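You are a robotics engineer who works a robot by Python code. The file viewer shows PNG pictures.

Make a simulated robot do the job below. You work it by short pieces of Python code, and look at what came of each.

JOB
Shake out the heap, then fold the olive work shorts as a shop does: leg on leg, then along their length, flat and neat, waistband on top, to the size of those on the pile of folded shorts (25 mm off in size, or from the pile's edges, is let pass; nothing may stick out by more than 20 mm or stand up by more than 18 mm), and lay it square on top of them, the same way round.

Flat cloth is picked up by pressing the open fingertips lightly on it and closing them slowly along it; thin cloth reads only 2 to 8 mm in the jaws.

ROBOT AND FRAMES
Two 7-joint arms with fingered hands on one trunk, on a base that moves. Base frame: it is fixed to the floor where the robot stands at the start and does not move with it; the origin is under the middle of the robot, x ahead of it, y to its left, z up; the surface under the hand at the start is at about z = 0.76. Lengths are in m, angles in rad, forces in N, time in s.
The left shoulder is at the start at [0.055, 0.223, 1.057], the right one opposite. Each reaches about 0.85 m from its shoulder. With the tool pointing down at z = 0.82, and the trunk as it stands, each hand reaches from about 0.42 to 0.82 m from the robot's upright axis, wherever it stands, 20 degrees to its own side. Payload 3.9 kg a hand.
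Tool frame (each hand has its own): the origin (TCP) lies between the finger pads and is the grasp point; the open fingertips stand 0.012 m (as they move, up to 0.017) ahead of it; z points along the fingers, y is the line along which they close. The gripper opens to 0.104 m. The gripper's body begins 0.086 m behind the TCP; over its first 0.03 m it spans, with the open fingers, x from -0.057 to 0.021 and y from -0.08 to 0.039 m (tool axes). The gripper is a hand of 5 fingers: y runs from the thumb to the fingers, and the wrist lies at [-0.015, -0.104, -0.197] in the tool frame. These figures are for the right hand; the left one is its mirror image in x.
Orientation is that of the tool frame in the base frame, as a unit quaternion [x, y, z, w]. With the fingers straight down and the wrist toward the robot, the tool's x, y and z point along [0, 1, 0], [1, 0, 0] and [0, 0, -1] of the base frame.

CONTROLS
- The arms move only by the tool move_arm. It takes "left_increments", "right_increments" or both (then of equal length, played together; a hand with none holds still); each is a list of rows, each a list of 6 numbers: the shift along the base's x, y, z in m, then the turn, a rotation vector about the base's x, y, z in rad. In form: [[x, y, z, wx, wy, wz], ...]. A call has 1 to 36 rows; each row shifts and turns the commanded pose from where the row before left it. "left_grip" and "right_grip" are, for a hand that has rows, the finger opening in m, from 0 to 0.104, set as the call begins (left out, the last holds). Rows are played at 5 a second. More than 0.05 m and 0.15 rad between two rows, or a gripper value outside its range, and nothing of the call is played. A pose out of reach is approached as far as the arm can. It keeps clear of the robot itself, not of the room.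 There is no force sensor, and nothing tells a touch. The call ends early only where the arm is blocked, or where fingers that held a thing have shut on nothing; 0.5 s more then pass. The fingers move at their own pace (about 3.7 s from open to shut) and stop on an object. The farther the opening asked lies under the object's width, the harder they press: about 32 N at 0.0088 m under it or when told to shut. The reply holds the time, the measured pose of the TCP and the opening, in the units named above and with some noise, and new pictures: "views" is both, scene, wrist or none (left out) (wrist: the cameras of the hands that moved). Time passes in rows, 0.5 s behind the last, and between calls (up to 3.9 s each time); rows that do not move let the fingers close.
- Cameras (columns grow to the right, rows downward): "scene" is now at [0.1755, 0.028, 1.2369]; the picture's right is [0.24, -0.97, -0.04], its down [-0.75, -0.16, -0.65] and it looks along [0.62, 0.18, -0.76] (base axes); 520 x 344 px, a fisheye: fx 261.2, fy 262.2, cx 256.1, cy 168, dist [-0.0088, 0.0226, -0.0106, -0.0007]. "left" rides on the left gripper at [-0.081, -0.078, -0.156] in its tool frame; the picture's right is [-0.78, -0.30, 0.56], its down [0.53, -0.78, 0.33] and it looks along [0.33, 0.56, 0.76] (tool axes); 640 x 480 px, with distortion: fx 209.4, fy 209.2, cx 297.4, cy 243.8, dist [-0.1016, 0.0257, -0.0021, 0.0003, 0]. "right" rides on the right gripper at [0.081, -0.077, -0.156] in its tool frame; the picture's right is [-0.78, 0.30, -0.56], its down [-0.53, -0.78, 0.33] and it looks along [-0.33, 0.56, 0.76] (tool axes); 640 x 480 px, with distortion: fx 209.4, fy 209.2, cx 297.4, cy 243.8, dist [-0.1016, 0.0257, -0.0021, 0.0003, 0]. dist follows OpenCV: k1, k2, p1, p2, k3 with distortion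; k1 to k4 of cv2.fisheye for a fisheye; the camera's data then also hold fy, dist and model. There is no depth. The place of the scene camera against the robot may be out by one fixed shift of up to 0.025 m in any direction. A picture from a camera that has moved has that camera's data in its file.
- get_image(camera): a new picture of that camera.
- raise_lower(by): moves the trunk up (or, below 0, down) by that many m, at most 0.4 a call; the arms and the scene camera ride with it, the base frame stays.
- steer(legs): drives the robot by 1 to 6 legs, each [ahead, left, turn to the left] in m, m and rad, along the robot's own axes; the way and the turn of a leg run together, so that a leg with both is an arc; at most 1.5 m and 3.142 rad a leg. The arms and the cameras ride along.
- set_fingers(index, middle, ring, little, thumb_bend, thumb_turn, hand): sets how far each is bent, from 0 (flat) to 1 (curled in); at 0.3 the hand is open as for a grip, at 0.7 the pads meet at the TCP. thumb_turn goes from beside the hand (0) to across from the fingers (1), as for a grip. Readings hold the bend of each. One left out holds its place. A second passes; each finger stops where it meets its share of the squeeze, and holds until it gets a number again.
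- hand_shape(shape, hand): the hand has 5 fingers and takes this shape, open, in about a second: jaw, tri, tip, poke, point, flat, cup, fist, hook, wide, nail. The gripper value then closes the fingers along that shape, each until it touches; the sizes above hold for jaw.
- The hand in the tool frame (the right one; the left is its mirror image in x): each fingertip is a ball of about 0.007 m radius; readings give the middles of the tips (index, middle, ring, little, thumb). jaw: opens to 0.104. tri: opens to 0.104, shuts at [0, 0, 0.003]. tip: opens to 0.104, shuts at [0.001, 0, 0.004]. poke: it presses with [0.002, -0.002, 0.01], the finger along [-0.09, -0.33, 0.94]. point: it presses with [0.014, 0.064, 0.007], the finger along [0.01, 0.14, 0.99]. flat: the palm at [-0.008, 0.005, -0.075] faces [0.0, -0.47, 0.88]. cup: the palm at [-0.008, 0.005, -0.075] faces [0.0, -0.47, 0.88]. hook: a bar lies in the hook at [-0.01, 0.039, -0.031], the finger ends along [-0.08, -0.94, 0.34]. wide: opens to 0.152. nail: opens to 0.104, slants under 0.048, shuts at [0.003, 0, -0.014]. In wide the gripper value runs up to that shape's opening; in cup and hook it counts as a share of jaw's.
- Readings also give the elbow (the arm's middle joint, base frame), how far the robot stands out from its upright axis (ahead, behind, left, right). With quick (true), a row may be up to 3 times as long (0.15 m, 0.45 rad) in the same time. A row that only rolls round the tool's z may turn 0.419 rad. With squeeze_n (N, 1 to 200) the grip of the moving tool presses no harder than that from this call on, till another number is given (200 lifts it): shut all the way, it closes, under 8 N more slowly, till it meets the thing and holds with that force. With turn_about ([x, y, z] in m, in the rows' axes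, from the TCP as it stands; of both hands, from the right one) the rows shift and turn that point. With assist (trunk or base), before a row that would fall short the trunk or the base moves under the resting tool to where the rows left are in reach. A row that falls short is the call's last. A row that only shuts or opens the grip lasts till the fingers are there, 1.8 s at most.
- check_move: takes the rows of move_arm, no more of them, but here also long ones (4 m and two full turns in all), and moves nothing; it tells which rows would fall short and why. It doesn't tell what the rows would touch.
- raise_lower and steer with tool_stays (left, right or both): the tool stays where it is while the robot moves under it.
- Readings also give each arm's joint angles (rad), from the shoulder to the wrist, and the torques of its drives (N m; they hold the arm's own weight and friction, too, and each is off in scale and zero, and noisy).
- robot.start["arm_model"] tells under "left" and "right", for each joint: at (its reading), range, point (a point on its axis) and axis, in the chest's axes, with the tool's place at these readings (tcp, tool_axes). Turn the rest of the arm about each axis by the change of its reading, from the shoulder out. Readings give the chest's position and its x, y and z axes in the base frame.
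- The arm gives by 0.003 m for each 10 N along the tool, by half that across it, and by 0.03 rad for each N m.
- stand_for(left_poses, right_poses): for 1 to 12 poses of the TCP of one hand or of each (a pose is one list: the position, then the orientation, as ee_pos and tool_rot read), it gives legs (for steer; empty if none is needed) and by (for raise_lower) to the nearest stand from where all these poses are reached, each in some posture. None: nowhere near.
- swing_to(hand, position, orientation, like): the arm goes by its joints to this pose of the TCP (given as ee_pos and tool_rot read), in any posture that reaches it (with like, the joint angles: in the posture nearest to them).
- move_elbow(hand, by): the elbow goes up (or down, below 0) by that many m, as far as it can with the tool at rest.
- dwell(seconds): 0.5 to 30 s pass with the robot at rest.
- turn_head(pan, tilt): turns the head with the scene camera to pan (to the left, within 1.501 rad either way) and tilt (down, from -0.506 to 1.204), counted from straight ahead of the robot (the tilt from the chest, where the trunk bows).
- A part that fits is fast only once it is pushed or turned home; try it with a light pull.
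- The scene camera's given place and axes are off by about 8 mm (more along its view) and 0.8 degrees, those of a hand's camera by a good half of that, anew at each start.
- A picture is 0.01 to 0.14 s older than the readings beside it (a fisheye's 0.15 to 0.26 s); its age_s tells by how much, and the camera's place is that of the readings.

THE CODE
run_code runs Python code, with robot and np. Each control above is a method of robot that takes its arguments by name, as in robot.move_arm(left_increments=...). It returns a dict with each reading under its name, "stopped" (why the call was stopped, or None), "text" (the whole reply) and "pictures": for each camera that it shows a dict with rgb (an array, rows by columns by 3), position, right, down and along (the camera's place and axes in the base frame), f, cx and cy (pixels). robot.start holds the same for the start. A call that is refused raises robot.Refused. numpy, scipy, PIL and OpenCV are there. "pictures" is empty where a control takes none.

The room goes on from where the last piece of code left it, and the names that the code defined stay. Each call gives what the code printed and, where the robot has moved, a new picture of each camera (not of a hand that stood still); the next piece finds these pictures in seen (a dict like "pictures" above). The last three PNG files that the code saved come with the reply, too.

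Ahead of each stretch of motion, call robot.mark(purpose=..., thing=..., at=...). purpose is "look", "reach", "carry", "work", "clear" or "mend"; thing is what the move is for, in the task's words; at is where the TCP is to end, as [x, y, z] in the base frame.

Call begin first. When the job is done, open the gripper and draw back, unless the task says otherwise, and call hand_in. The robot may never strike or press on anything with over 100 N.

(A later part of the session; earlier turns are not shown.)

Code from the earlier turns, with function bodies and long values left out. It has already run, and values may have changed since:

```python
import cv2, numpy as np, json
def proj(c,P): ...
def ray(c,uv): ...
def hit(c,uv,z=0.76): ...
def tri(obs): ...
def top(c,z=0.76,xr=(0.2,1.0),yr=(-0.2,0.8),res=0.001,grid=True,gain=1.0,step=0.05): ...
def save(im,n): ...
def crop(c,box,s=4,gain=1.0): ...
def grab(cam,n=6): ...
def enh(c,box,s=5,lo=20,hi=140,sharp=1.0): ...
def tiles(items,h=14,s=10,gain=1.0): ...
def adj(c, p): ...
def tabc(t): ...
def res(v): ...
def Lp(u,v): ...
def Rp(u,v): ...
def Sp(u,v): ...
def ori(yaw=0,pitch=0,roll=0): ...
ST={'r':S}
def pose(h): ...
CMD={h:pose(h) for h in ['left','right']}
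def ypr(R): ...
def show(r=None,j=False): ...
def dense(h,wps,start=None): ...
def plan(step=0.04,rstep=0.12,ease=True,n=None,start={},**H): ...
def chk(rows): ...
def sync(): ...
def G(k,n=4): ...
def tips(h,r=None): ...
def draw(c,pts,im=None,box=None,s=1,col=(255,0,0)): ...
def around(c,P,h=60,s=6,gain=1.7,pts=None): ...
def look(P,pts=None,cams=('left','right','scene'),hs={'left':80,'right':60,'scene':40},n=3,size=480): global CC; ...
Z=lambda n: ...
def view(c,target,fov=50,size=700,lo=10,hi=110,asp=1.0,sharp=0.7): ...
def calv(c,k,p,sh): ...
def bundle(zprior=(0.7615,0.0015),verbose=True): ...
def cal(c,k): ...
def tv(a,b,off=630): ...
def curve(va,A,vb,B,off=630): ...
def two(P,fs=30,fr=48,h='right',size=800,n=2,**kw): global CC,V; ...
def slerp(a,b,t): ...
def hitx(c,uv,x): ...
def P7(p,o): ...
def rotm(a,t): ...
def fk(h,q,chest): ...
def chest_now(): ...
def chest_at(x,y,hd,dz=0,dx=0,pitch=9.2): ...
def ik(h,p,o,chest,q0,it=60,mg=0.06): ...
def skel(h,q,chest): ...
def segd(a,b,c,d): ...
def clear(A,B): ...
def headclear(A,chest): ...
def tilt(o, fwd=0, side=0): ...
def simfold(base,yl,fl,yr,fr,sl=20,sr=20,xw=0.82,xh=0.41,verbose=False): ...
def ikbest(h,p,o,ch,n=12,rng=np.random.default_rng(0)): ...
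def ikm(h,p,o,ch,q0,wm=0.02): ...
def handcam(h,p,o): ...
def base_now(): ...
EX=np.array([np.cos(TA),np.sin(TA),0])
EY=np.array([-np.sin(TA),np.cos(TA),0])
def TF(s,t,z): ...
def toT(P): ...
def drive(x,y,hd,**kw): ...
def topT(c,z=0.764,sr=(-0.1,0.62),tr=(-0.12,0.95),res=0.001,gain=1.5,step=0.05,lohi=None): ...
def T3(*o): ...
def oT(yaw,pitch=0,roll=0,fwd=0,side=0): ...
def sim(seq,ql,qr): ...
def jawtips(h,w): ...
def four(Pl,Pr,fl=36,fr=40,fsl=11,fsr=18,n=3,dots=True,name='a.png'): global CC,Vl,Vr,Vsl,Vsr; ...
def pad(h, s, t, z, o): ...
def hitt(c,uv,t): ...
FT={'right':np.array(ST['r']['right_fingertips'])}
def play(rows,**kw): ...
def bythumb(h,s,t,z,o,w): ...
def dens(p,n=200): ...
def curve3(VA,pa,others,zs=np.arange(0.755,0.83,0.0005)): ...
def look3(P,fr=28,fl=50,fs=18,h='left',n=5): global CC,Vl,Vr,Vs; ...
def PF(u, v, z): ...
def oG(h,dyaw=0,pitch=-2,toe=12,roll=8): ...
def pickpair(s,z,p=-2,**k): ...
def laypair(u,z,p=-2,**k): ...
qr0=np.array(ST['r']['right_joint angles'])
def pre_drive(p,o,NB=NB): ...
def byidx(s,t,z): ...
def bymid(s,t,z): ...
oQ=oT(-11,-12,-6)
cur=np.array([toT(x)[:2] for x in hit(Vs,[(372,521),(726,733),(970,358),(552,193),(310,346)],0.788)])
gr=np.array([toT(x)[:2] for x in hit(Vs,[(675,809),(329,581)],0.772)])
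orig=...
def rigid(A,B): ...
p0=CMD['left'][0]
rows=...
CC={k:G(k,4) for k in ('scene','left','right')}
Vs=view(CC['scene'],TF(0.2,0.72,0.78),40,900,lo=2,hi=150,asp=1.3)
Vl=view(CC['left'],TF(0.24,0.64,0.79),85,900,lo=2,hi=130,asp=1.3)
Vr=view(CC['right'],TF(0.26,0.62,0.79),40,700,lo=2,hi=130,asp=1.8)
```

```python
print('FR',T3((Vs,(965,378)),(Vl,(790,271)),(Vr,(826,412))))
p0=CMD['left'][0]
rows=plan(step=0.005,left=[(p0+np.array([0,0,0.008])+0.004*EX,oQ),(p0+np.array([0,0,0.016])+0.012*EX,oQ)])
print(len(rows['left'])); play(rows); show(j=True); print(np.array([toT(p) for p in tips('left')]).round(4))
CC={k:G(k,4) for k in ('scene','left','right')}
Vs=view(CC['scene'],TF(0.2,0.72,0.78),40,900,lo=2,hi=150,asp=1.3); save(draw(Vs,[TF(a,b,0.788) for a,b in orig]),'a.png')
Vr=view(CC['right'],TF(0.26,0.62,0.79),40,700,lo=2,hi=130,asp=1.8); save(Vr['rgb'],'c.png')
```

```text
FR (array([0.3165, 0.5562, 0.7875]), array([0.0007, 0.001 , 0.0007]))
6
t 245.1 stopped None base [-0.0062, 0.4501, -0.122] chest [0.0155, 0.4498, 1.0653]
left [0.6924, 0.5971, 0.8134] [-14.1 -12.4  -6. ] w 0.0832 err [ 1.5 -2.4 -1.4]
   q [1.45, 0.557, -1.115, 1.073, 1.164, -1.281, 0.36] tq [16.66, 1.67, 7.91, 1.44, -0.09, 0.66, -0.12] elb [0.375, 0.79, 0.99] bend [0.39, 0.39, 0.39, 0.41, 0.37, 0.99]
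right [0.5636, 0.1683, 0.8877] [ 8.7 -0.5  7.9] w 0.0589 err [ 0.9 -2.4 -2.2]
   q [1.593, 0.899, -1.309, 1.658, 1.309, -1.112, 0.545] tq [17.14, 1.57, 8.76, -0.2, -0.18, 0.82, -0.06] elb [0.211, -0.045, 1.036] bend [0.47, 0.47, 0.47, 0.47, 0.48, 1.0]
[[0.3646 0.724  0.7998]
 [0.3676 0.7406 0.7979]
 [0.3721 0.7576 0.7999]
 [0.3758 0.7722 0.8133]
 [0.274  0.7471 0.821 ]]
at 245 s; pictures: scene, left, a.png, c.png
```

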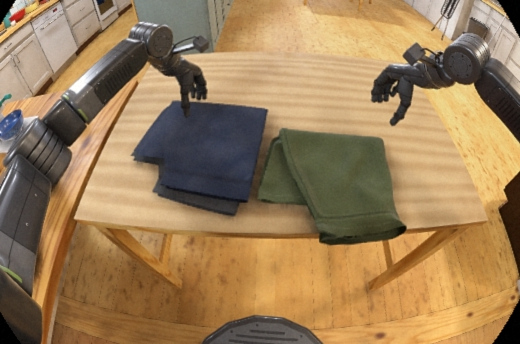

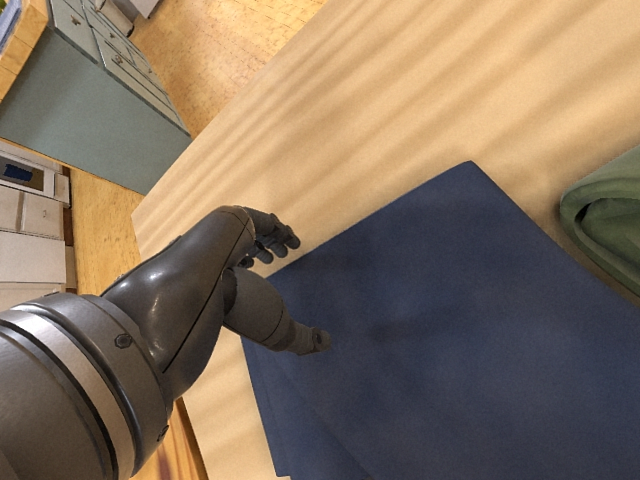

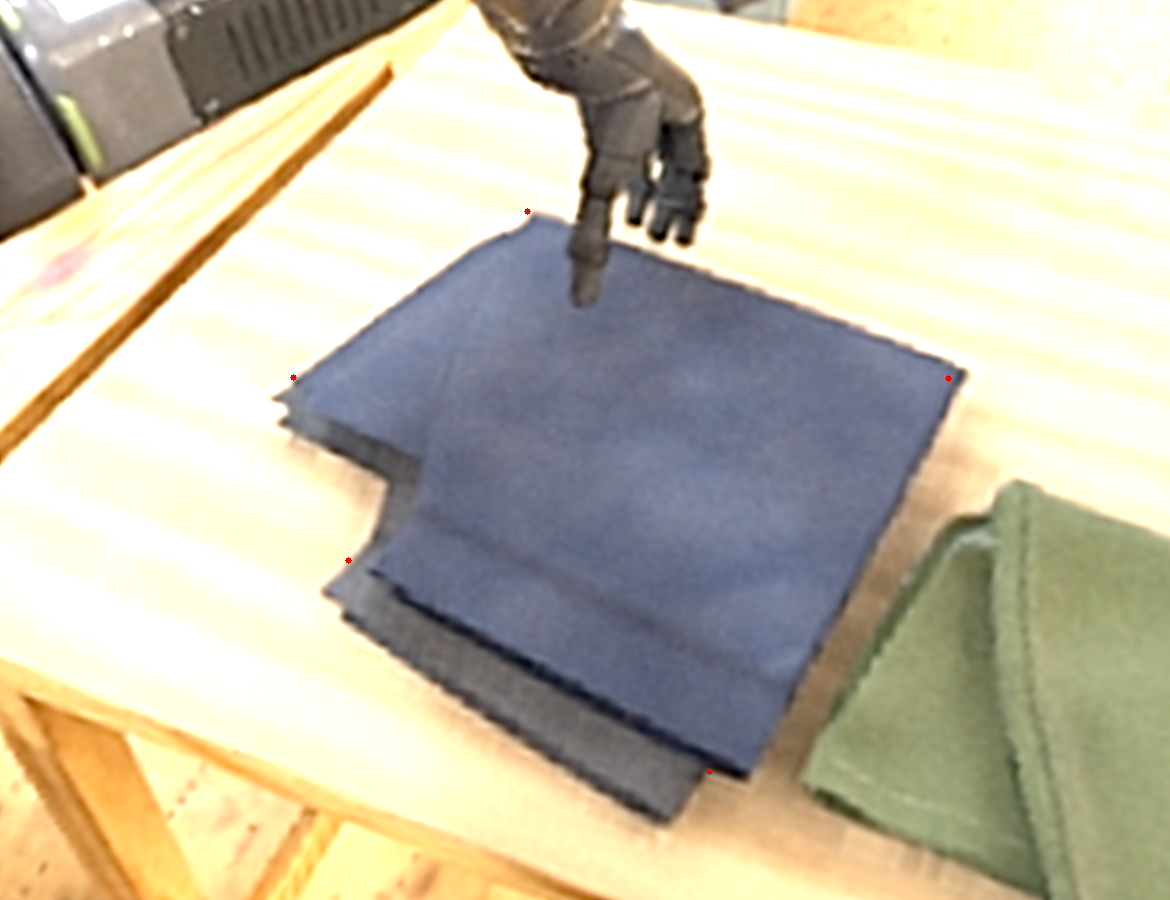

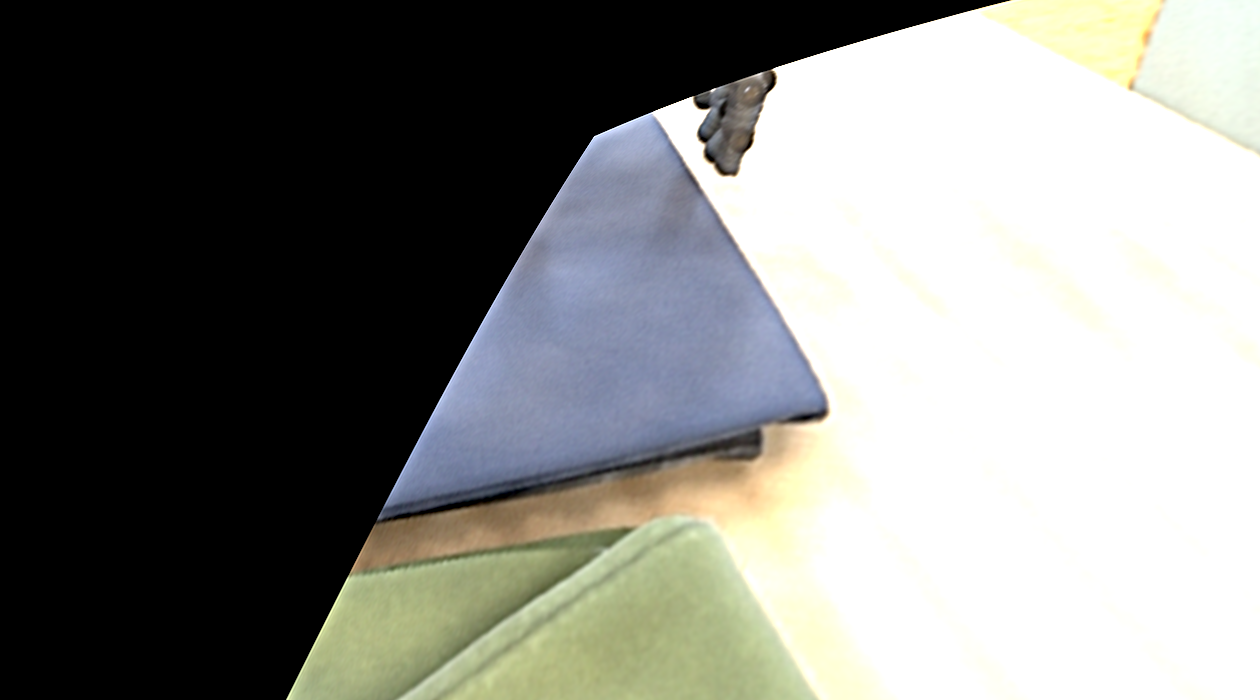

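```python
cur=np.array([toT(x)[:2] for x in hit(Vs,[(368,571),(748,778),(966,372),(535,214),(288,388)],0.788)]); gr=np.array([toT(x)[:2] for x in hit(Vs,[(668,824),(322,594),(273,398)],0.772)])
print(cur.round(3).tolist(),gr.round(3).tolist()); print('need',(orig-cur).round(3).tolist()); print(rigid(cur,orig))
print('FR',T3((Vs,(966,372)),(Vr,(828,405))),'grey FR',[toT(x).round(3) for x in hit(Vr,[(760,440)],0.772)])
save(topT(CC['scene'],z=0.788,sr=(-0.08,0.45),tr=(0.2,0.95),res=0.0006,lohi=(5,150),gain=1),'a.png')
```

```text
[[0.087, 0.777], [0.053, 0.592], [0.32, 0.556], [0.363, 0.819], [0.176, 0.874]] [[0.032, 0.616], [0.078, 0.798], [0.18, 0.889]]
need [[0.002, 0.012], [-0.003, 0.015], [-0.008, 0.008], [0.001, 0.006], [0.008, 0.002]]
(np.float64(-1.84), array([-0.0001,  0.0084]))
FR (array([0.3161, 0.5565, 0.7912]), array([0.0002, 0.0002])) grey FR [array([0.294, 0.567, 0.772])]
at 245 s; pictures: a.png
```

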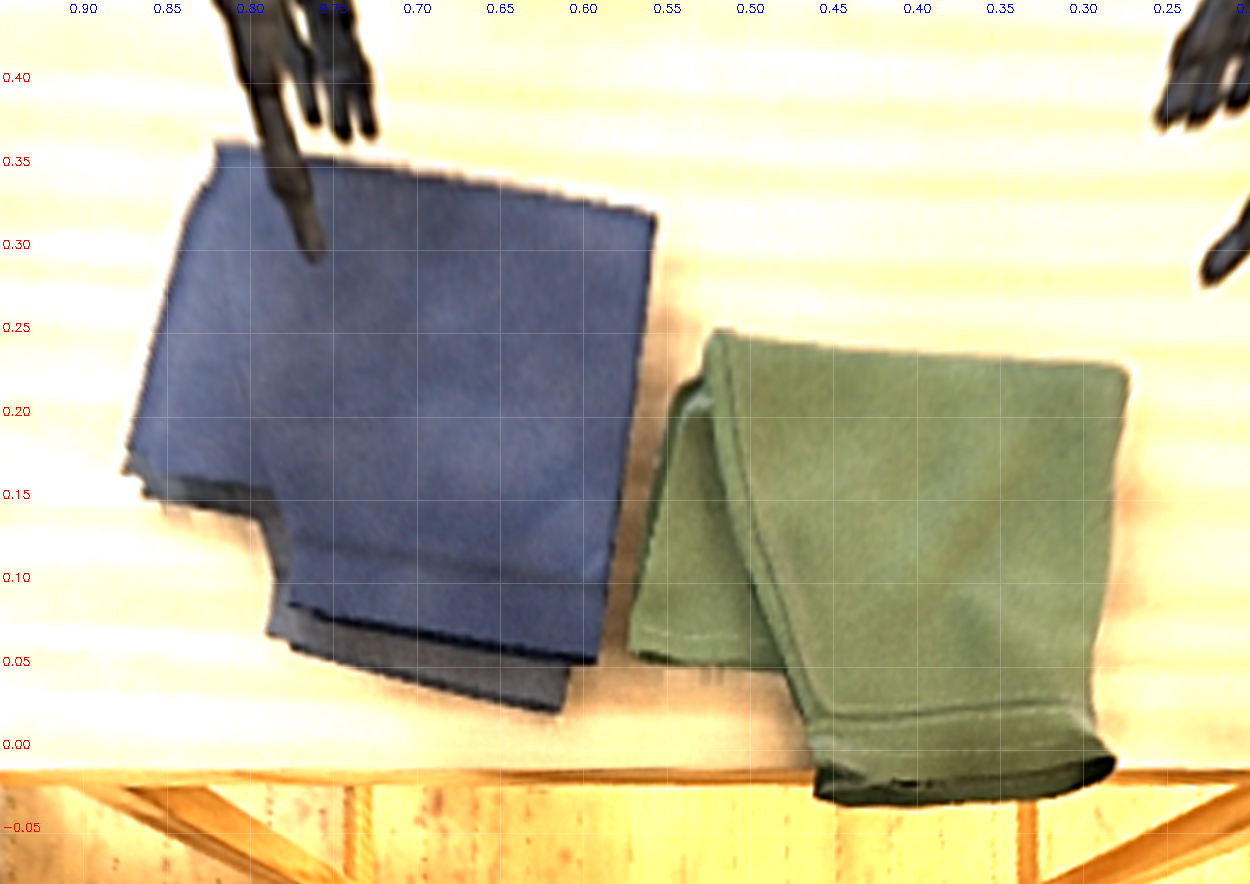

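```python
C6=CC
print(FT['right'].round(3))
oF=oT(20,18,0)
for t_ in (0.305,0.49):
    p,o=pad('right',0.245,t_,0.772,oF); print(toT(p).round(3)); print(np.array([toT(p+o.apply(q)) for q in FT['right']]).round(3))
Vr=view(CC['right'],TF(0.2,0.38,0.78),62,800,lo=2,hi=130,asp=1.5); save(Vr['rgb'],'a.png')
Vs=view(CC['scene'],TF(0.13,0.42,0.78),40,800,lo=2,hi=140,asp=1.3); save(Vs['rgb'],'b.png')
```

```text
[[ 0.012  0.098 -0.026]
 [-0.01   0.106 -0.019]
 [-0.032  0.097 -0.024]
 [-0.055  0.075 -0.036]
 [ 0.04   0.056 -0.048]]
[0.152 0.282 0.721]
[[0.228 0.323 0.776]
 [0.245 0.305 0.772]
 [0.243 0.282 0.774]
 [0.227 0.252 0.779]
 [0.175 0.333 0.784]]
[0.152 0.467 0.721]
[[0.228 0.508 0.776]
 [0.245 0.49  0.772]
 [0.243 0.467 0.774]
 [0.227 0.437 0.779]
 [0.175 0.518 0.784]]
at 245 s; pictures: a.png, b.png
```

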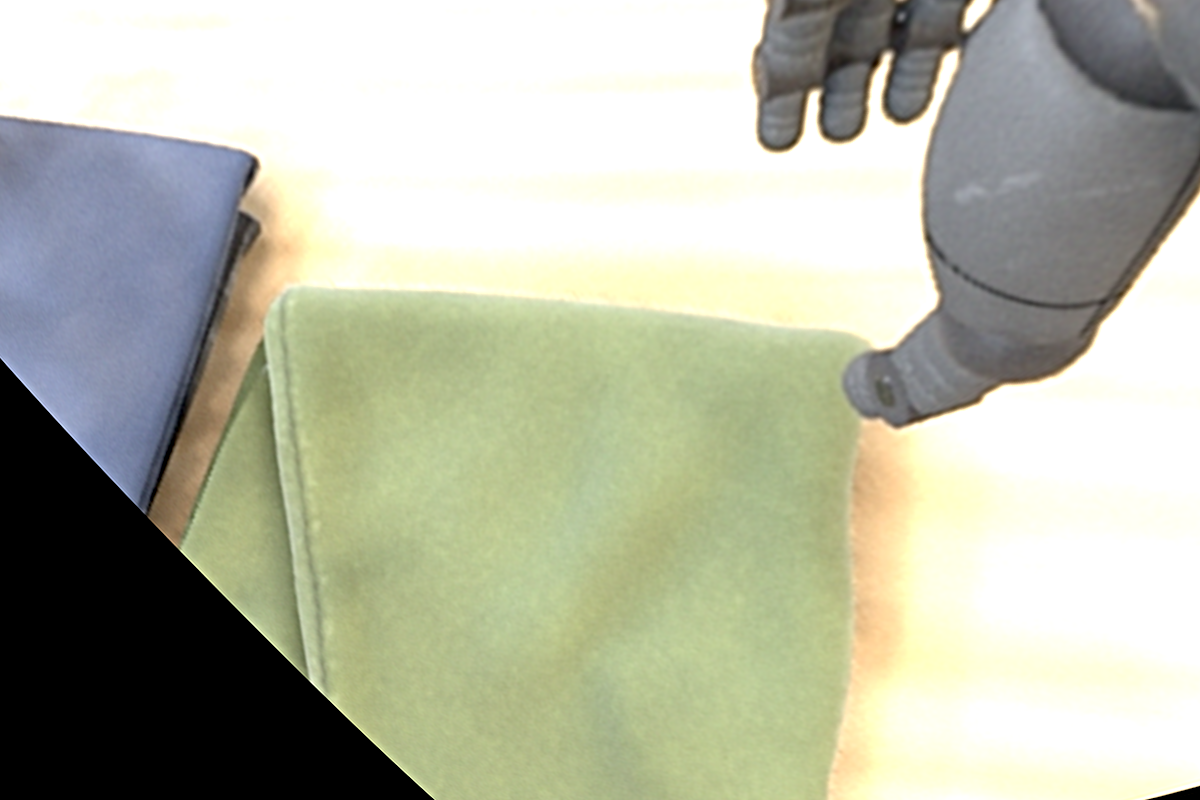

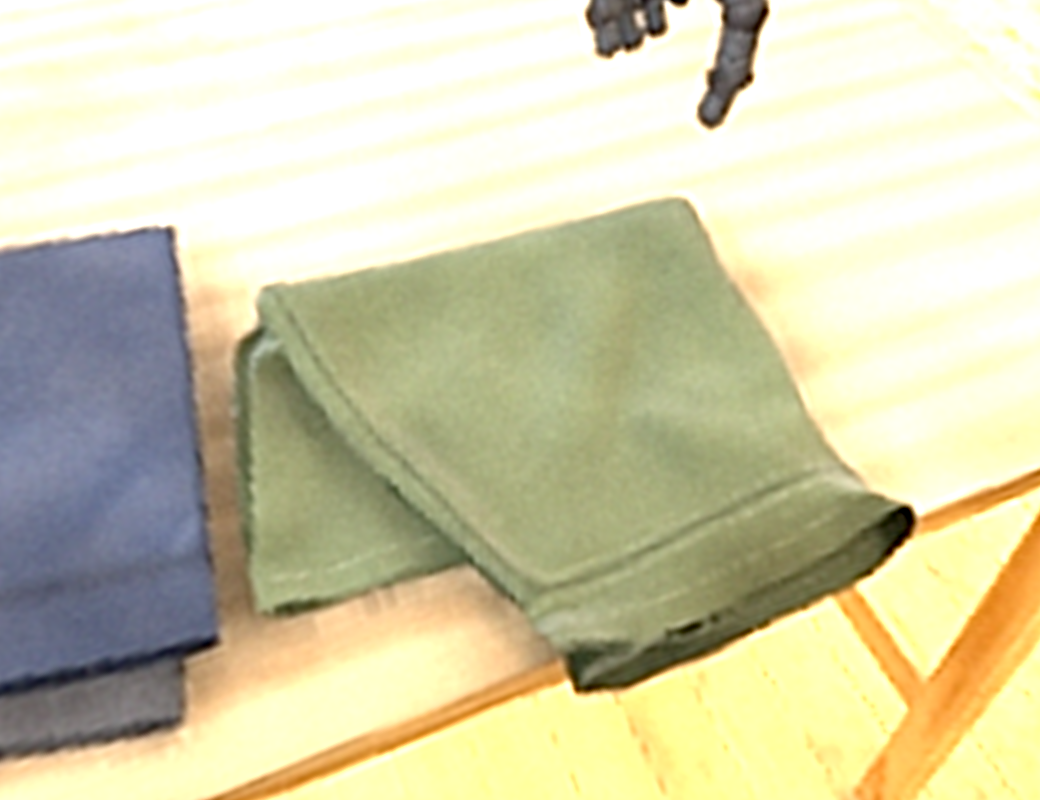

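```python
oF=oT(16,22,0)
pl=(TF(0.25,0.69,0.875),oT(-25,-4,-8))
hov=pad('right',0.258,0.497,0.825,oF); prs=pad('right',0.258,0.497,0.766,oF)
print(np.array([toT(prs[0]+oF.apply(q)) for q in FT['right']]).round(3), toT(prs[0]+oF.apply([0.081,-0.077,-0.156])).round(3))
mid_=pad('right',0.28,0.40,0.875,oT(14,12,4))
rows=plan(left=[(CMD['left'][0]+np.array([0,0,0.035]),oT(-16,-9,-7)),pl],right=[mid_,hov])
r2=plan(start={'right':hov},step=0.012,right=[prs])
print(len(rows['left']),len(r2['right']))
c=chk({'left':np.vstack([rows['left'],0*r2['right']]),'right':np.vstack([rows['right'],r2['right']])})
B=(-0.0062,0.4501,-7.0)
sim([(B,pl,hov),(B,pl,prs),(B,pl,pad('right',0.25,0.31,0.766,oF))],np.array(ST['r']['left_joint angles']),np.array(ST['r']['right_joint angles']))
```

```text
[[0.242 0.516 0.769]
 [0.258 0.497 0.766]
 [0.254 0.474 0.767]
 [0.236 0.445 0.77 ]
 [0.19  0.529 0.774]] [0.02  0.524 0.824]
8 7
every row is in reach
left fingertips at the last pose, as now bent (base frame): [[0.657, 0.523, 0.868], [0.665, 0.538, 0.865], [0.674, 0.552, 0.867], [0.681, 0.567, 0.879], [0.577, 0.573, 0.875]]
right fingertips at the last pose, as now bent (base frame): [[0.558, 0.361, 0.716], [0.561, 0.345, 0.716], [0.563, 0.329, 0.72], [0.564, 0.314, 0.732], [0.491, 0.341, 0.69]]
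(-0.0062, 0.4501, -7.0) L 0.000 0.76 R 0.000 0.51 clr 0.178 head 0.337 0.212 elbz 1.0 0.89
(-0.0062, 0.4501, -7.0) L 0.000 0.79 R 0.000 0.62 clr 0.197 head 0.338 0.221 elbz 1.01 0.86
(-0.0062, 0.4501, -7.0) L 0.000 0.81 R 0.000 0.59 clr 0.326 head 0.339 0.293 elbz 1.02 0.94
at 245 s; pictures: scene
```

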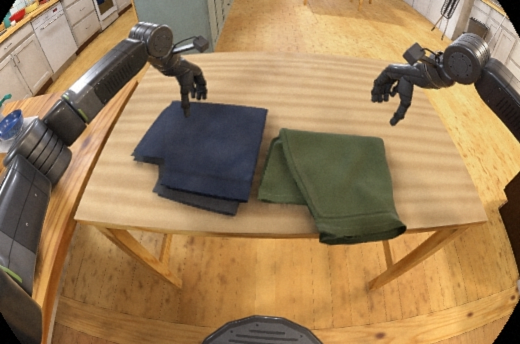

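```python
oF=oT(16,20,0)
hov=pad('right',0.258,0.497,0.822,oF); prs=pad('right',0.258,0.497,0.768,oF)
robot.mark(purpose='work',thing='cross fold of the olive shorts: press it flat',at=list(map(float,prs[0])))
ST['r']=robot.hand_shape(shape='flat',hand='right')
rows=plan(left=[(CMD['left'][0]+np.array([0,0,0.035]),oT(-16,-9,-7)),pl],right=[mid_,hov])
play(rows,left_grip=0.06); show(j=True); print(np.array([toT(p) for p in tips('right')]).round(4))
def lookL(P=TF(0.2,0.5,0.78),fl=36,fs=26,fr=50,nm='a.png'):
    global CC,Vl,Vs,Vr
    CC={k:G(k,4) for k in ('scene','left','right')}
    Vl=view(CC['left'],P,fl,600,lo=2,hi=120,asp=1.1); Vs=view(CC['scene'],P,fs,600,lo=2,hi=140,asp=1.1); Vr=view(CC['right'],P,fr,600,lo=2,hi=130,asp=2.2)
    save(np.vstack([np.hstack([Vl['rgb'],Vs['rgb']]),Vr['rgb']]),nm)
lookL(nm='a.png'); CB=CC
if ST['r']['right_elbow'][2]>0.86:
    play(plan(step=0.012,right=[prs])); show(j=True); print(np.array([toT(p) for p in tips('right')]).round(4)); lookL(nm='b.png')
```

```text
t 248.1 stopped None base [-0.0062, 0.4501, -0.122] chest [0.0152, 0.4507, 1.0649]
left [0.6197, 0.5508, 0.8738] [-28.   -4.3  -7.8] w 0.0598 err [ 1.7 -1.8 -1.2]
   q [1.431, 0.714, -1.065, 1.539, 1.232, -1.288, 0.417] tq [13.87, 2.01, 9.44, 0.93, -0.06, 0.82, -0.11] elb [0.352, 0.836, 0.993] bend [0.47, 0.47, 0.47, 0.47, 0.47, 1.0]
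right [0.5227, 0.3473, 0.7657] [12.2 19.4 -0. ] w 0.0 err [ 1.2 -2.  -2.2]
   q [1.22, 0.628, -1.452, 2.002, 0.215, -1.115, 1.237] tq [15.91, 1.54, 7.72, 1.43, -1.06, 0.49, -0.06] elb [0.244, 0.02, 0.927] bend [0.0, 0.0, 0.0, 0.01, 0.7, 0.0]
[[0.2433 0.5129 0.8211]
 [0.2596 0.494  0.8188]
 [0.2561 0.4714 0.8212]
 [0.2377 0.4428 0.8245]
 [0.1938 0.5283 0.829 ]]
t 249.9 stopped None base [-0.0062, 0.45, -0.122] chest [0.0141, 0.4508, 1.0655]
left [0.6196, 0.5509, 0.8733] [-28.   -4.4  -7.9] w 0.0598 err [ 1.6 -1.7 -1.7]
   q [1.429, 0.712, -1.066, 1.532, 1.234, -1.286, 0.412] tq [14.4, 1.84, 9.31, 1.36, -0.07, 0.79, -0.09] elb [0.353, 0.836, 0.993] bend [0.47, 0.47, 0.47, 0.47, 0.47, 1.0]
right [0.5243, 0.3473, 0.7167] [12.2 20.7 -0.2] w 0.0 err [ 2.8 -2.   2.8]
   q [1.117, 0.609, -1.484, 1.911, 0.056, -1.023, 1.295] tq [9.73, 1.65, 2.77, 0.96, 1.16, -0.05, 0.0] elb [0.233, 0.026, 0.901] bend [0.0, 0.0, 0.0, 0.0, 0.7, 0.0]
[[0.2439 0.5133 0.7754]
 [0.2616 0.4937 0.7748]
 [0.257  0.4711 0.776 ]
 [0.2392 0.4421 0.7792]
 [0.194  0.5281 0.7808]]
at 250 s; pictures: scene, right, left, a.png, b.png
```

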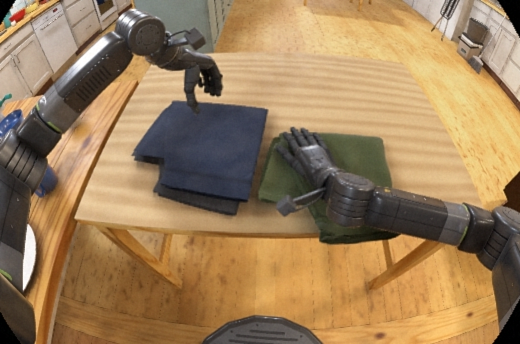

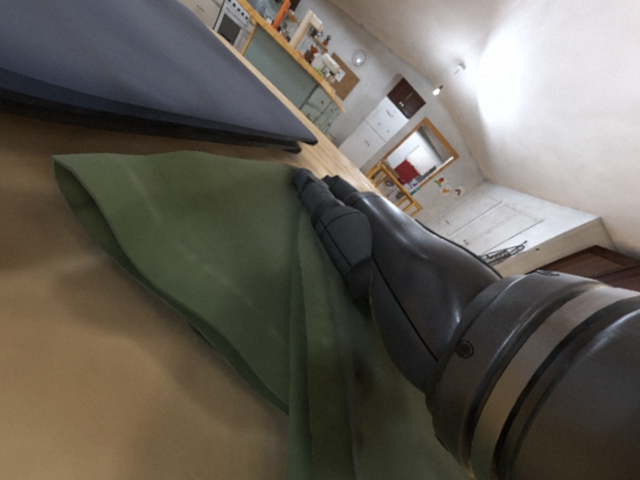

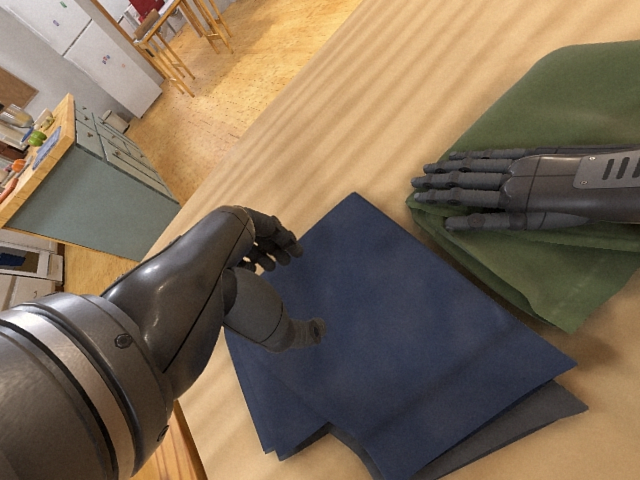

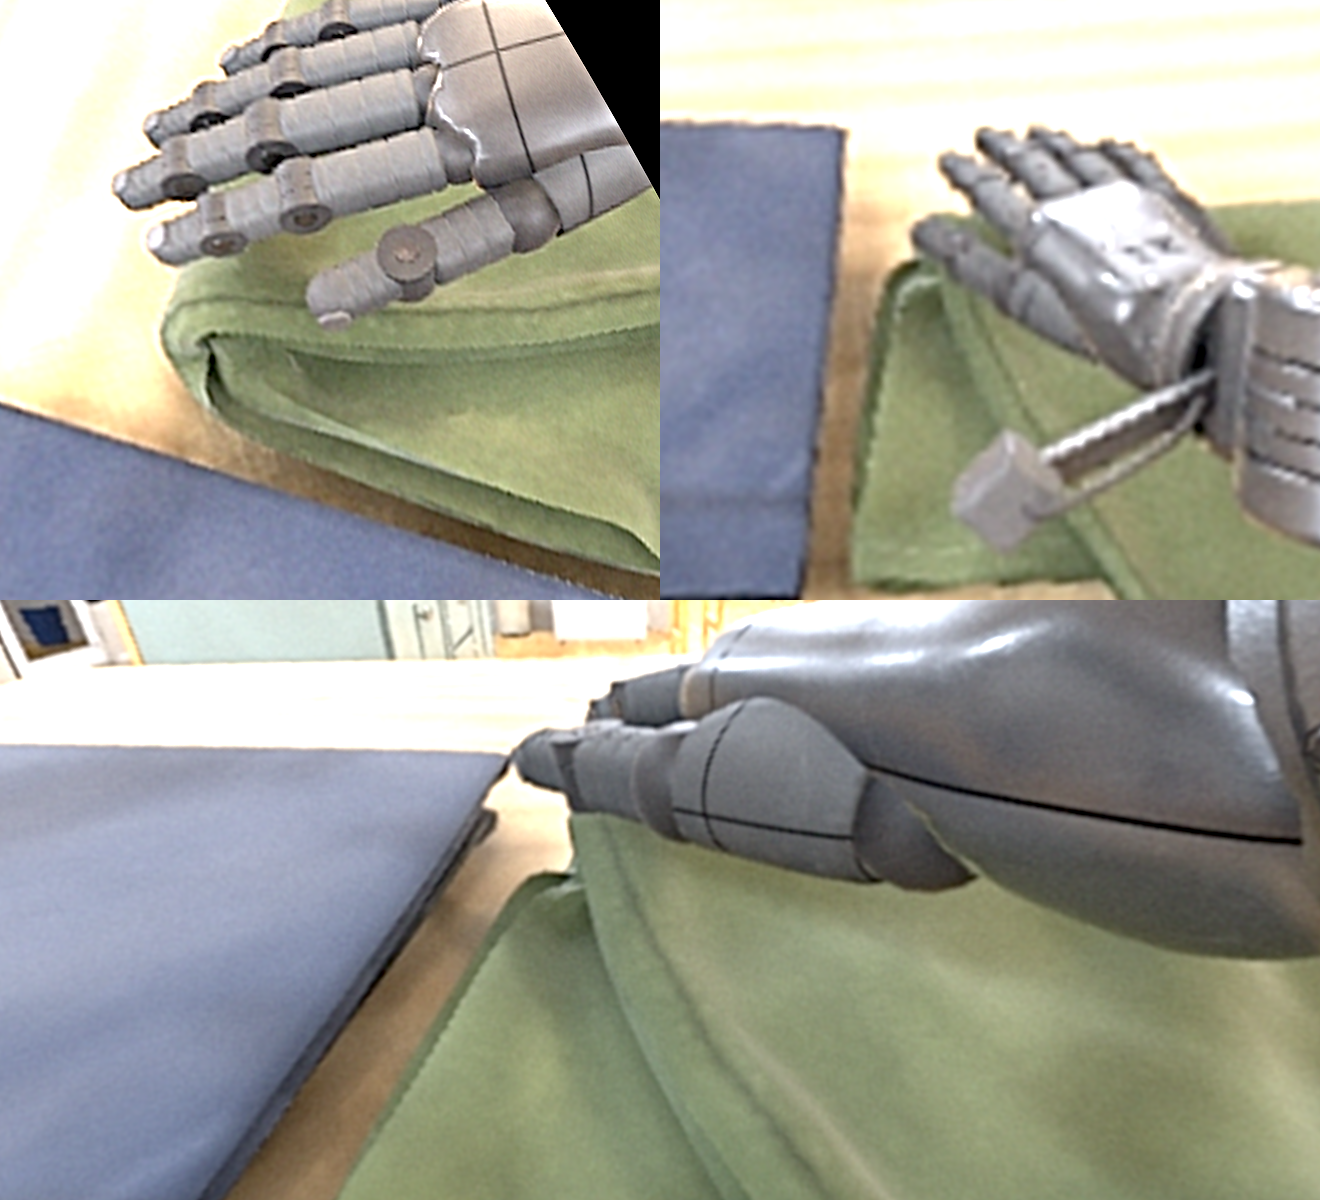

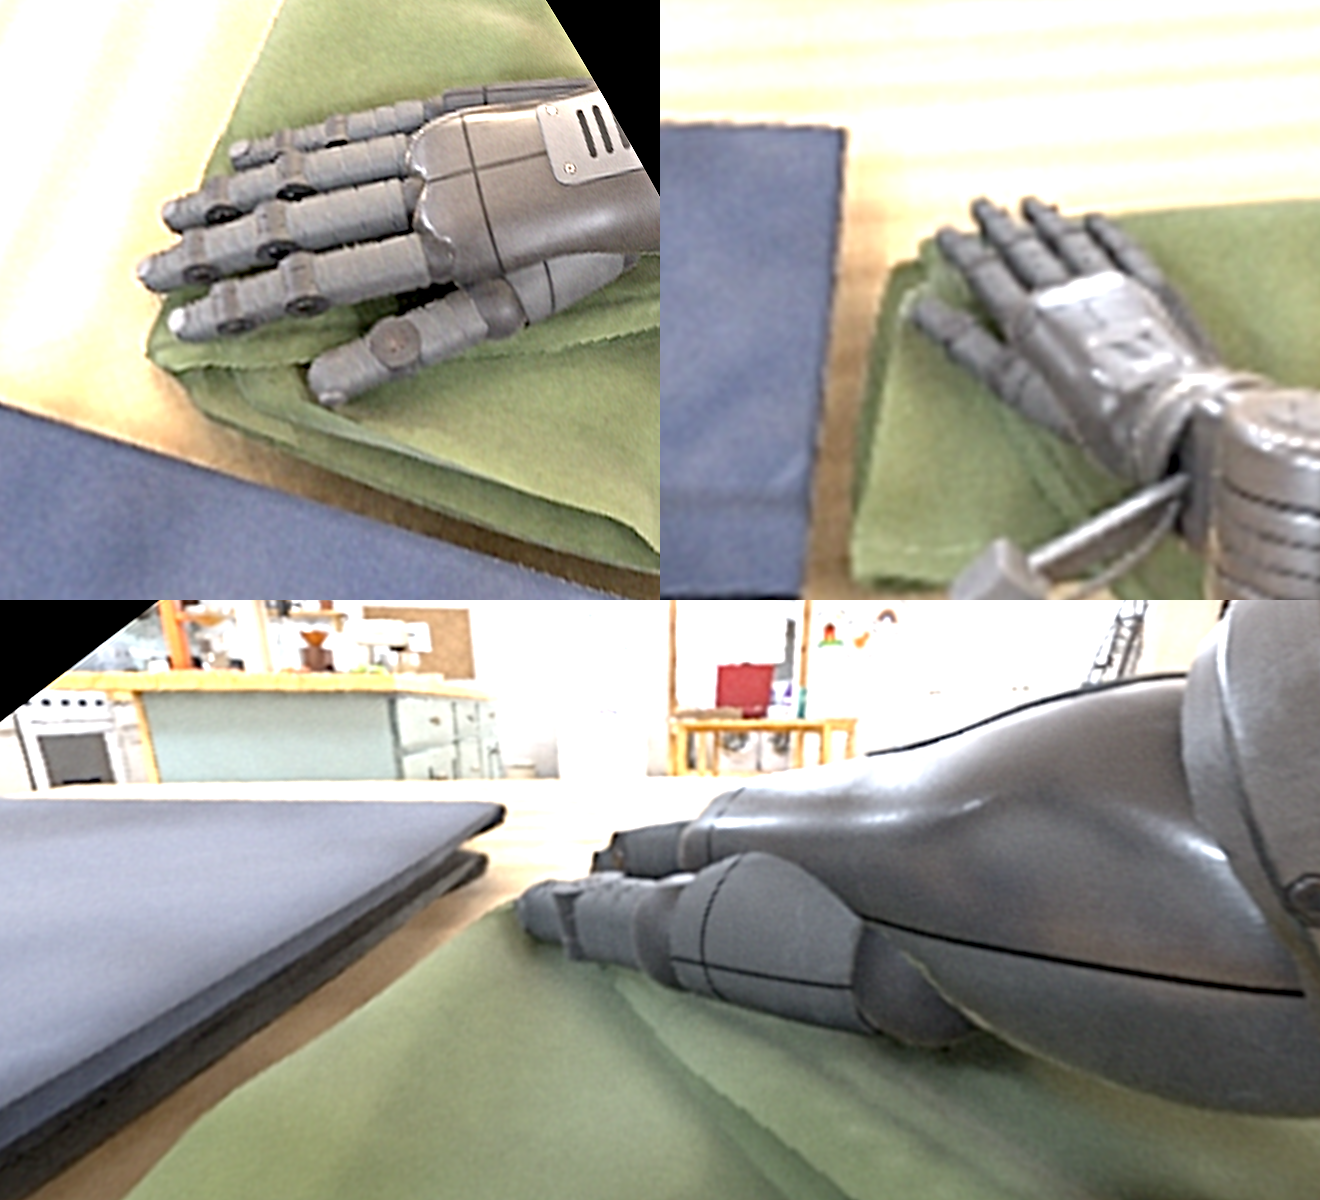

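```python
def pat(s,t,z=0.768,zh=0.812,o=None,s0=None):
    o=o or oF
    p0,o0=CMD['right']; up=p0+np.array([0,0,0.036]); hv=pad('right',s,t,zh,o); pr=pad('right',s,t,z,o)
    return plan(step=0.018,right=[(up+0.08*(hv[0]-up),o0),(0.5*(up+hv[0])+np.array([0,0,0.008]),o),(hv[0]-np.array([0,0,0.006]),o),pr])
robot.mark(purpose='work',thing='cross fold of the olive shorts: press it flat',at=list(map(float,pad('right',0.254,0.428,0.768,oF)[0])))
rows=pat(0.254,0.428); print(len(rows['right'])); play(rows); show(); print(np.array([toT(p) for p in tips('right')]).round(4)); lookL(nm='b.png')
```

```text
10
t 252.8 stopped None base [-0.0062, 0.4501, -0.122] chest [0.0142, 0.4505, 1.0657]
left [0.6197, 0.5507, 0.8735] [-28.   -4.4  -7.9] w 0.0598 err [ 1.7 -1.9 -1.5]
right [0.5154, 0.2791, 0.7146] [12.4 20.2  0. ] w 0.0 err [ 1.9 -1.5  0.7]
[[0.239  0.4444 0.7733]
 [0.2564 0.4266 0.7701]
 [0.2529 0.401  0.7715]
 [0.2351 0.3738 0.7765]
 [0.1895 0.4595 0.7785]]
at 253 s; pictures: scene, right, b.png
```

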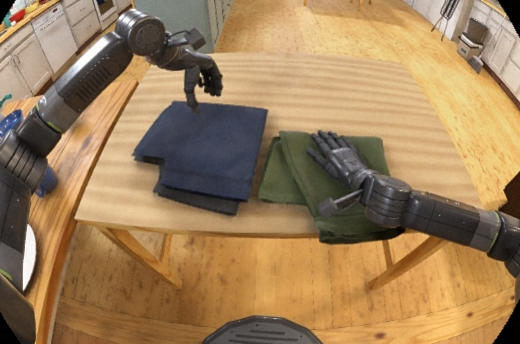

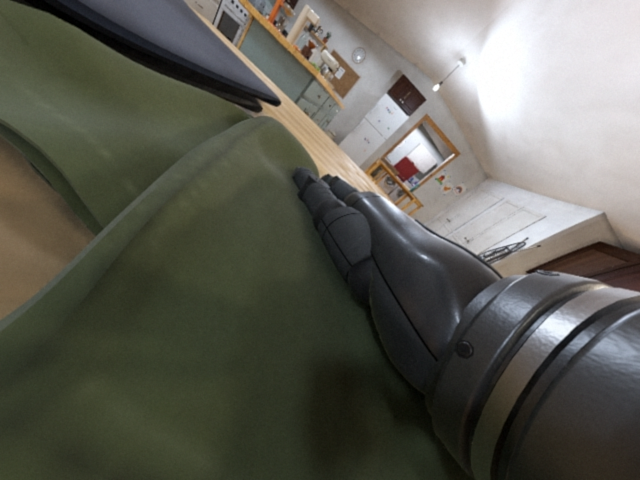

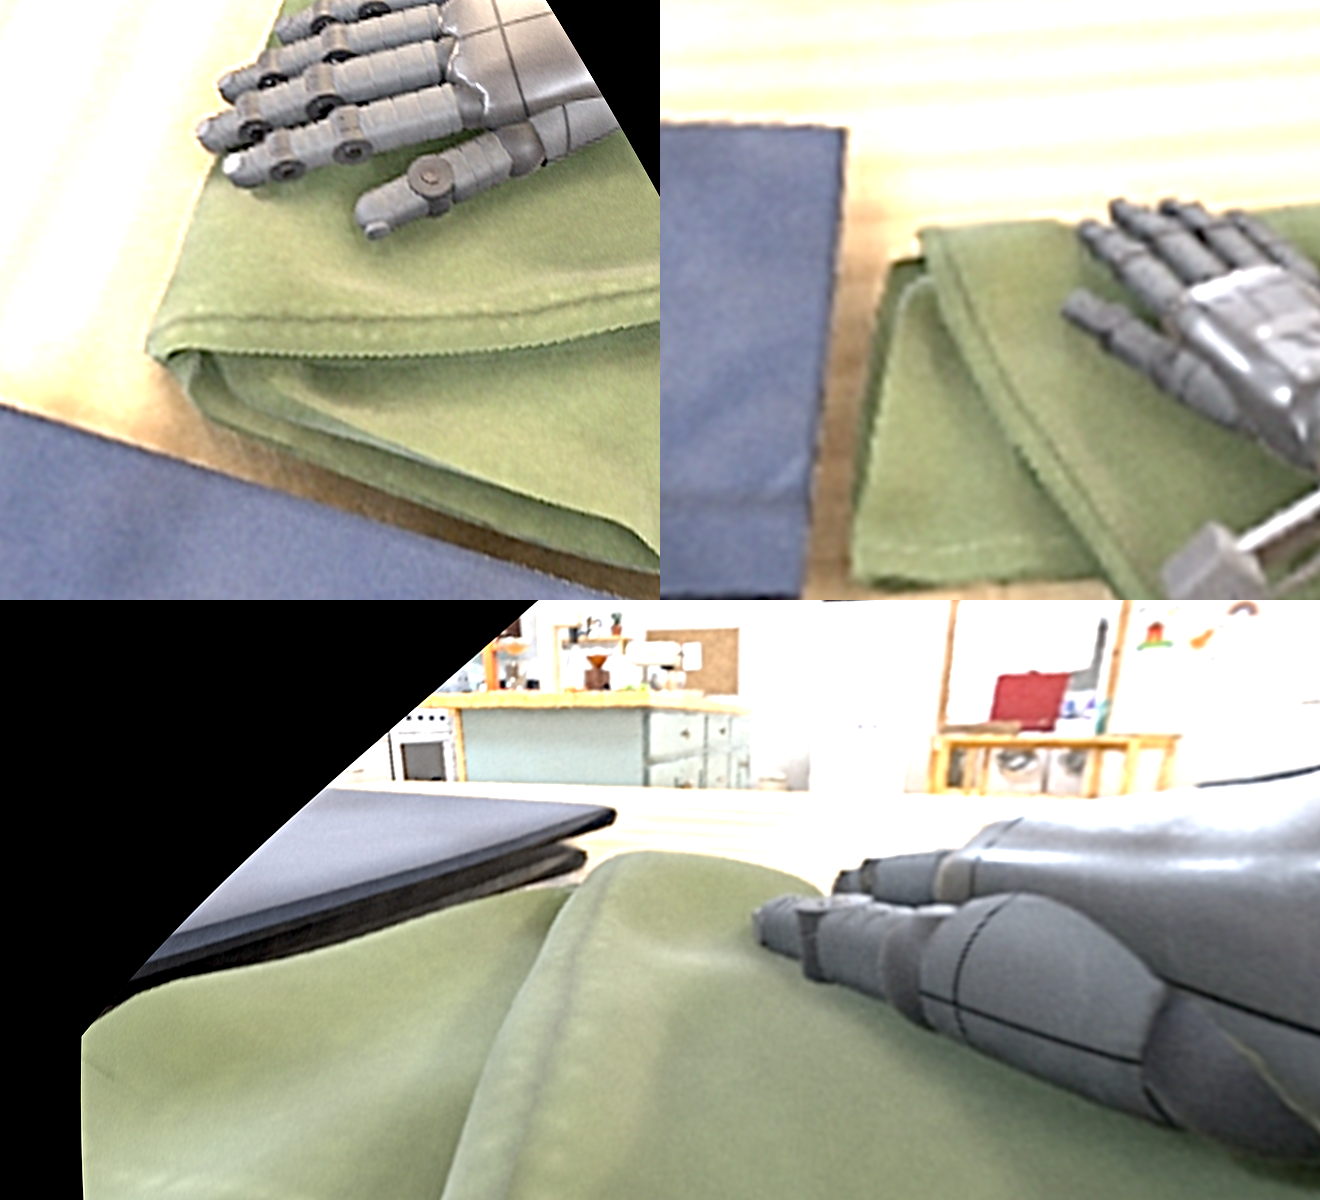

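```python
print('apex L',T3((Vl,(160,355)),(Vs,(262,232))), 'top',hitt(Vr,[(620,253)],0.515).round(3))
def hold(n): return np.zeros((n,6))
robot.mark(purpose='work',thing='cross fold of the olive shorts: press it flat',at=list(map(float,pad('right',0.243,0.305,0.765,oF)[0])))
r0_=np.vstack([[0,0,-0.003,0,0,0],hold(2)])
pA=(CMD['right'][0]+np.array([0,0,-0.003]),oF)
sv=CMD['right']; CMD['right']=pA
rA=pat(0.246,0.365,z=0.765)['right']; CMD['right']=pad('right',0.246,0.365,0.765,oF)
rB=pat(0.242,0.305,z=0.766)['right']; CMD['right']=sv
rows={'right':np.vstack([r0_,rA,hold(4),rB,hold(2)])}; print(len(rows['right']))
play(rows); show(); print(np.array([toT(p) for p in tips('right')]).round(4)); lookL(P=TF(0.2,0.42,0.78),fl=44,fs=34,nm='b.png')
```

```text
apex L (array([0.2531, 0.5261, 0.7747]), array([0.0009, 0.0009])) top [[0.207 0.515 0.792]]
29
t 259.3 stopped None base [-0.0062, 0.4501, -0.122] chest [0.0133, 0.4504, 1.0656]
left [0.6194, 0.5506, 0.8736] [-28.   -4.4  -7.9] w 0.0598 err [ 1.4 -2.  -1.4]
right [0.4976, 0.1567, 0.7158] [12.6 21.1 -0. ] w 0.0 err [ 3.2 -1.8  3.9]
[[0.2278 0.3212 0.7756]
 [0.2453 0.3036 0.7739]
 [0.2408 0.279  0.7729]
 [0.2223 0.2503 0.7765]
 [0.1777 0.3362 0.7802]]
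at 260 s; pictures: scene, right, b.png
```

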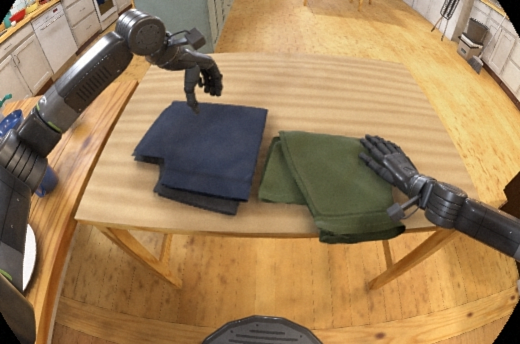

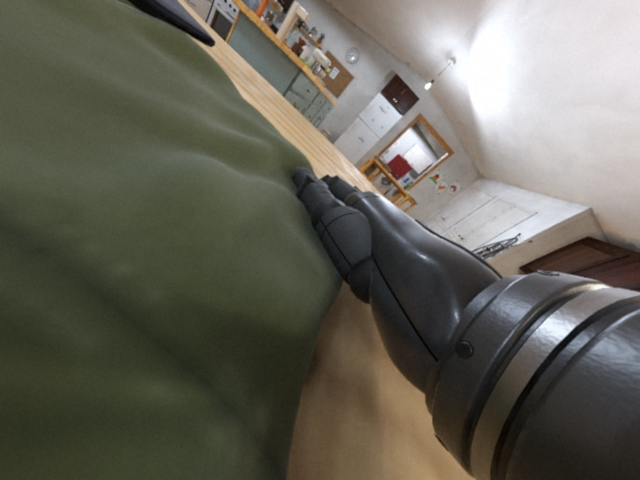

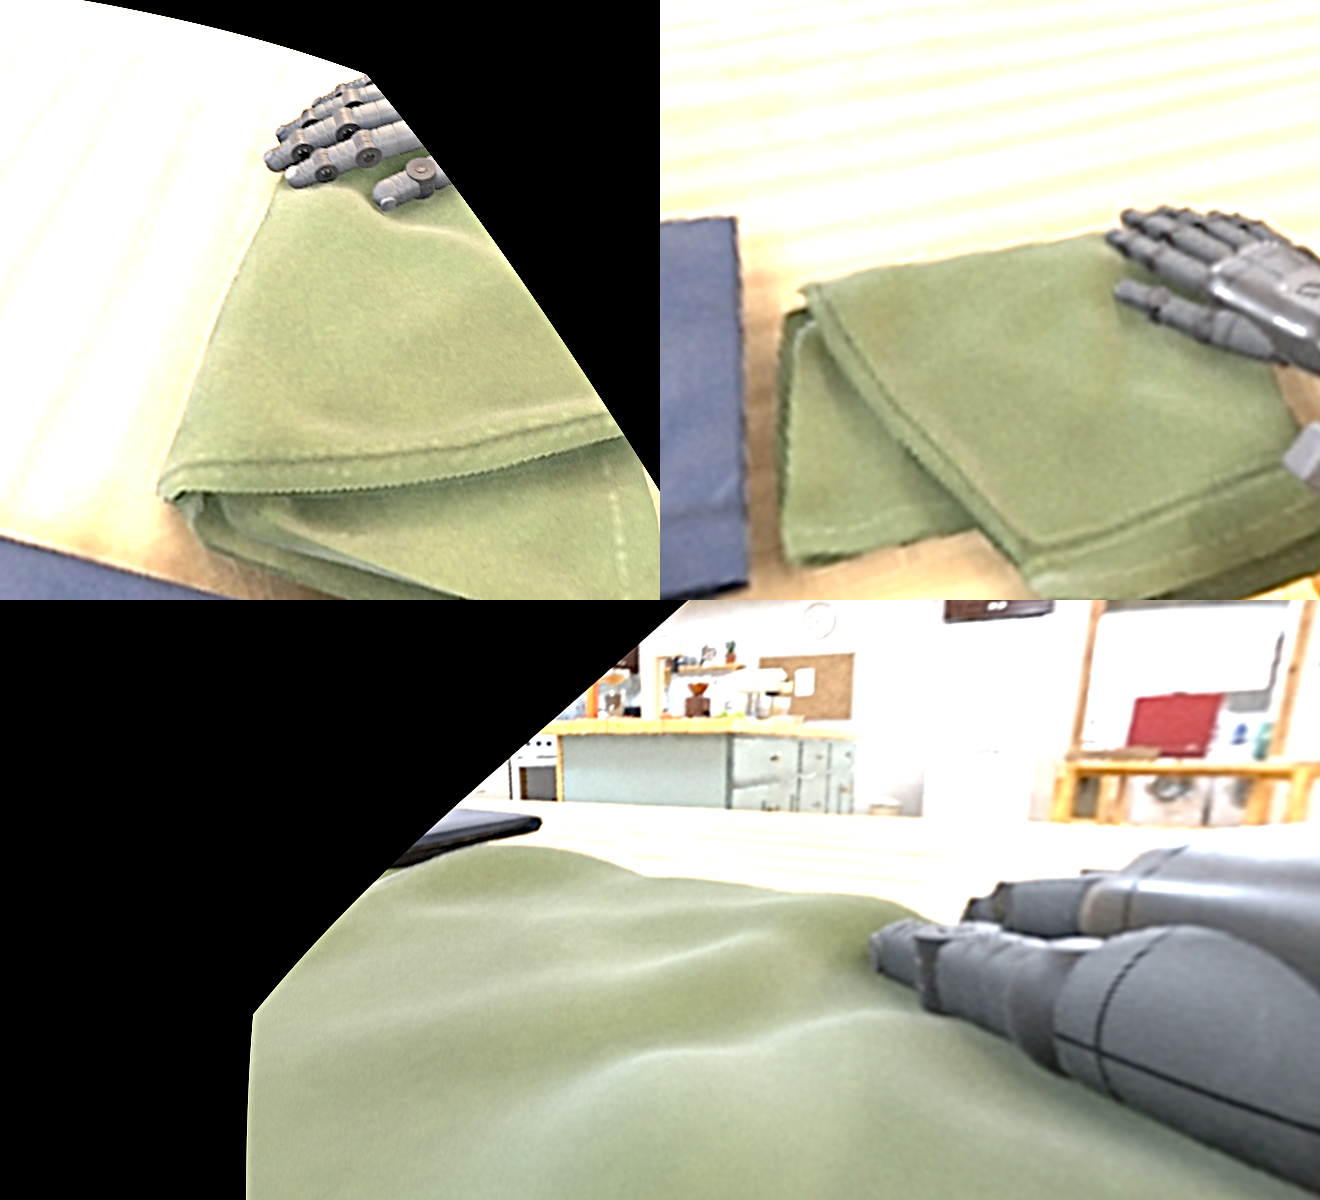

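```python
oGl,oGr=oG('left',-2,-4),oG('right',-2,-4)
W0=0.05
gl=bythumb('left',0.216,0.492,0.7765,oGl,W0); gr_=bythumb('right',0.205,0.306,0.7765,oGr,W0)
for h,p,o in (('left',gl,oGl),('right',gr_,oGr)): print(toT(p).round(4)); print(np.array([toT(p+o.apply(q)) for q in jawtips(h,W0)]).round(4))
up=np.array([0,0,1.])
rows=plan(left=[(TF(0.245,0.58,0.865),oT(-18,-4,-8)),(gl+0.05*up,oGl)],right=[(CMD['right'][0]+0.05*up,oT(15,15,1)),(gr_+0.065*up,oGr)])
r2=plan(start={'left':(gl+0.05*up,oGl),'right':(gr_+0.065*up,oGr)},step=0.015,left=[(gl,oGl)],right=[(gr_,oGr)])
c=chk({h:np.vstack([rows[h],r2[h]]) for h in rows}); print(len(rows['left']))
sim([(B,(gl,oGl),(gr_,oGr))],np.array(ST['r']['left_joint angles']),qr0)
```

```text
[0.2482 0.4844 0.7772]
[[0.2774 0.4703 0.7715]
 [0.2813 0.4867 0.7689]
 [0.2854 0.5026 0.7709]
 [0.294  0.5177 0.7805]
 [0.216  0.492  0.7765]]
[0.2377 0.3113 0.7772]
[[0.2677 0.3234 0.7715]
 [0.2705 0.3068 0.7689]
 [0.2735 0.2906 0.7709]
 [0.281  0.2749 0.7805]
 [0.205  0.306  0.7765]]
every row is in reach
left fingertips at the last pose, as now bent (base frame): [[0.639, 0.328, 0.77], [0.644, 0.344, 0.768], [0.65, 0.361, 0.769], [0.656, 0.375, 0.779], [0.569, 0.356, 0.776]]
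right fingertips at the last pose, as now bent (base frame): [[0.682, 0.193, 0.794], [0.693, 0.173, 0.785], [0.686, 0.149, 0.787], [0.668, 0.123, 0.797], [0.64, 0.214, 0.823]]
8
(-0.0062, 0.4501, -7.0) L 0.000 0.63 R 0.000 1.03 clr 0.041 head 0.272 0.343 elbz 0.95 0.99
at 260 s; pictures: scene
```

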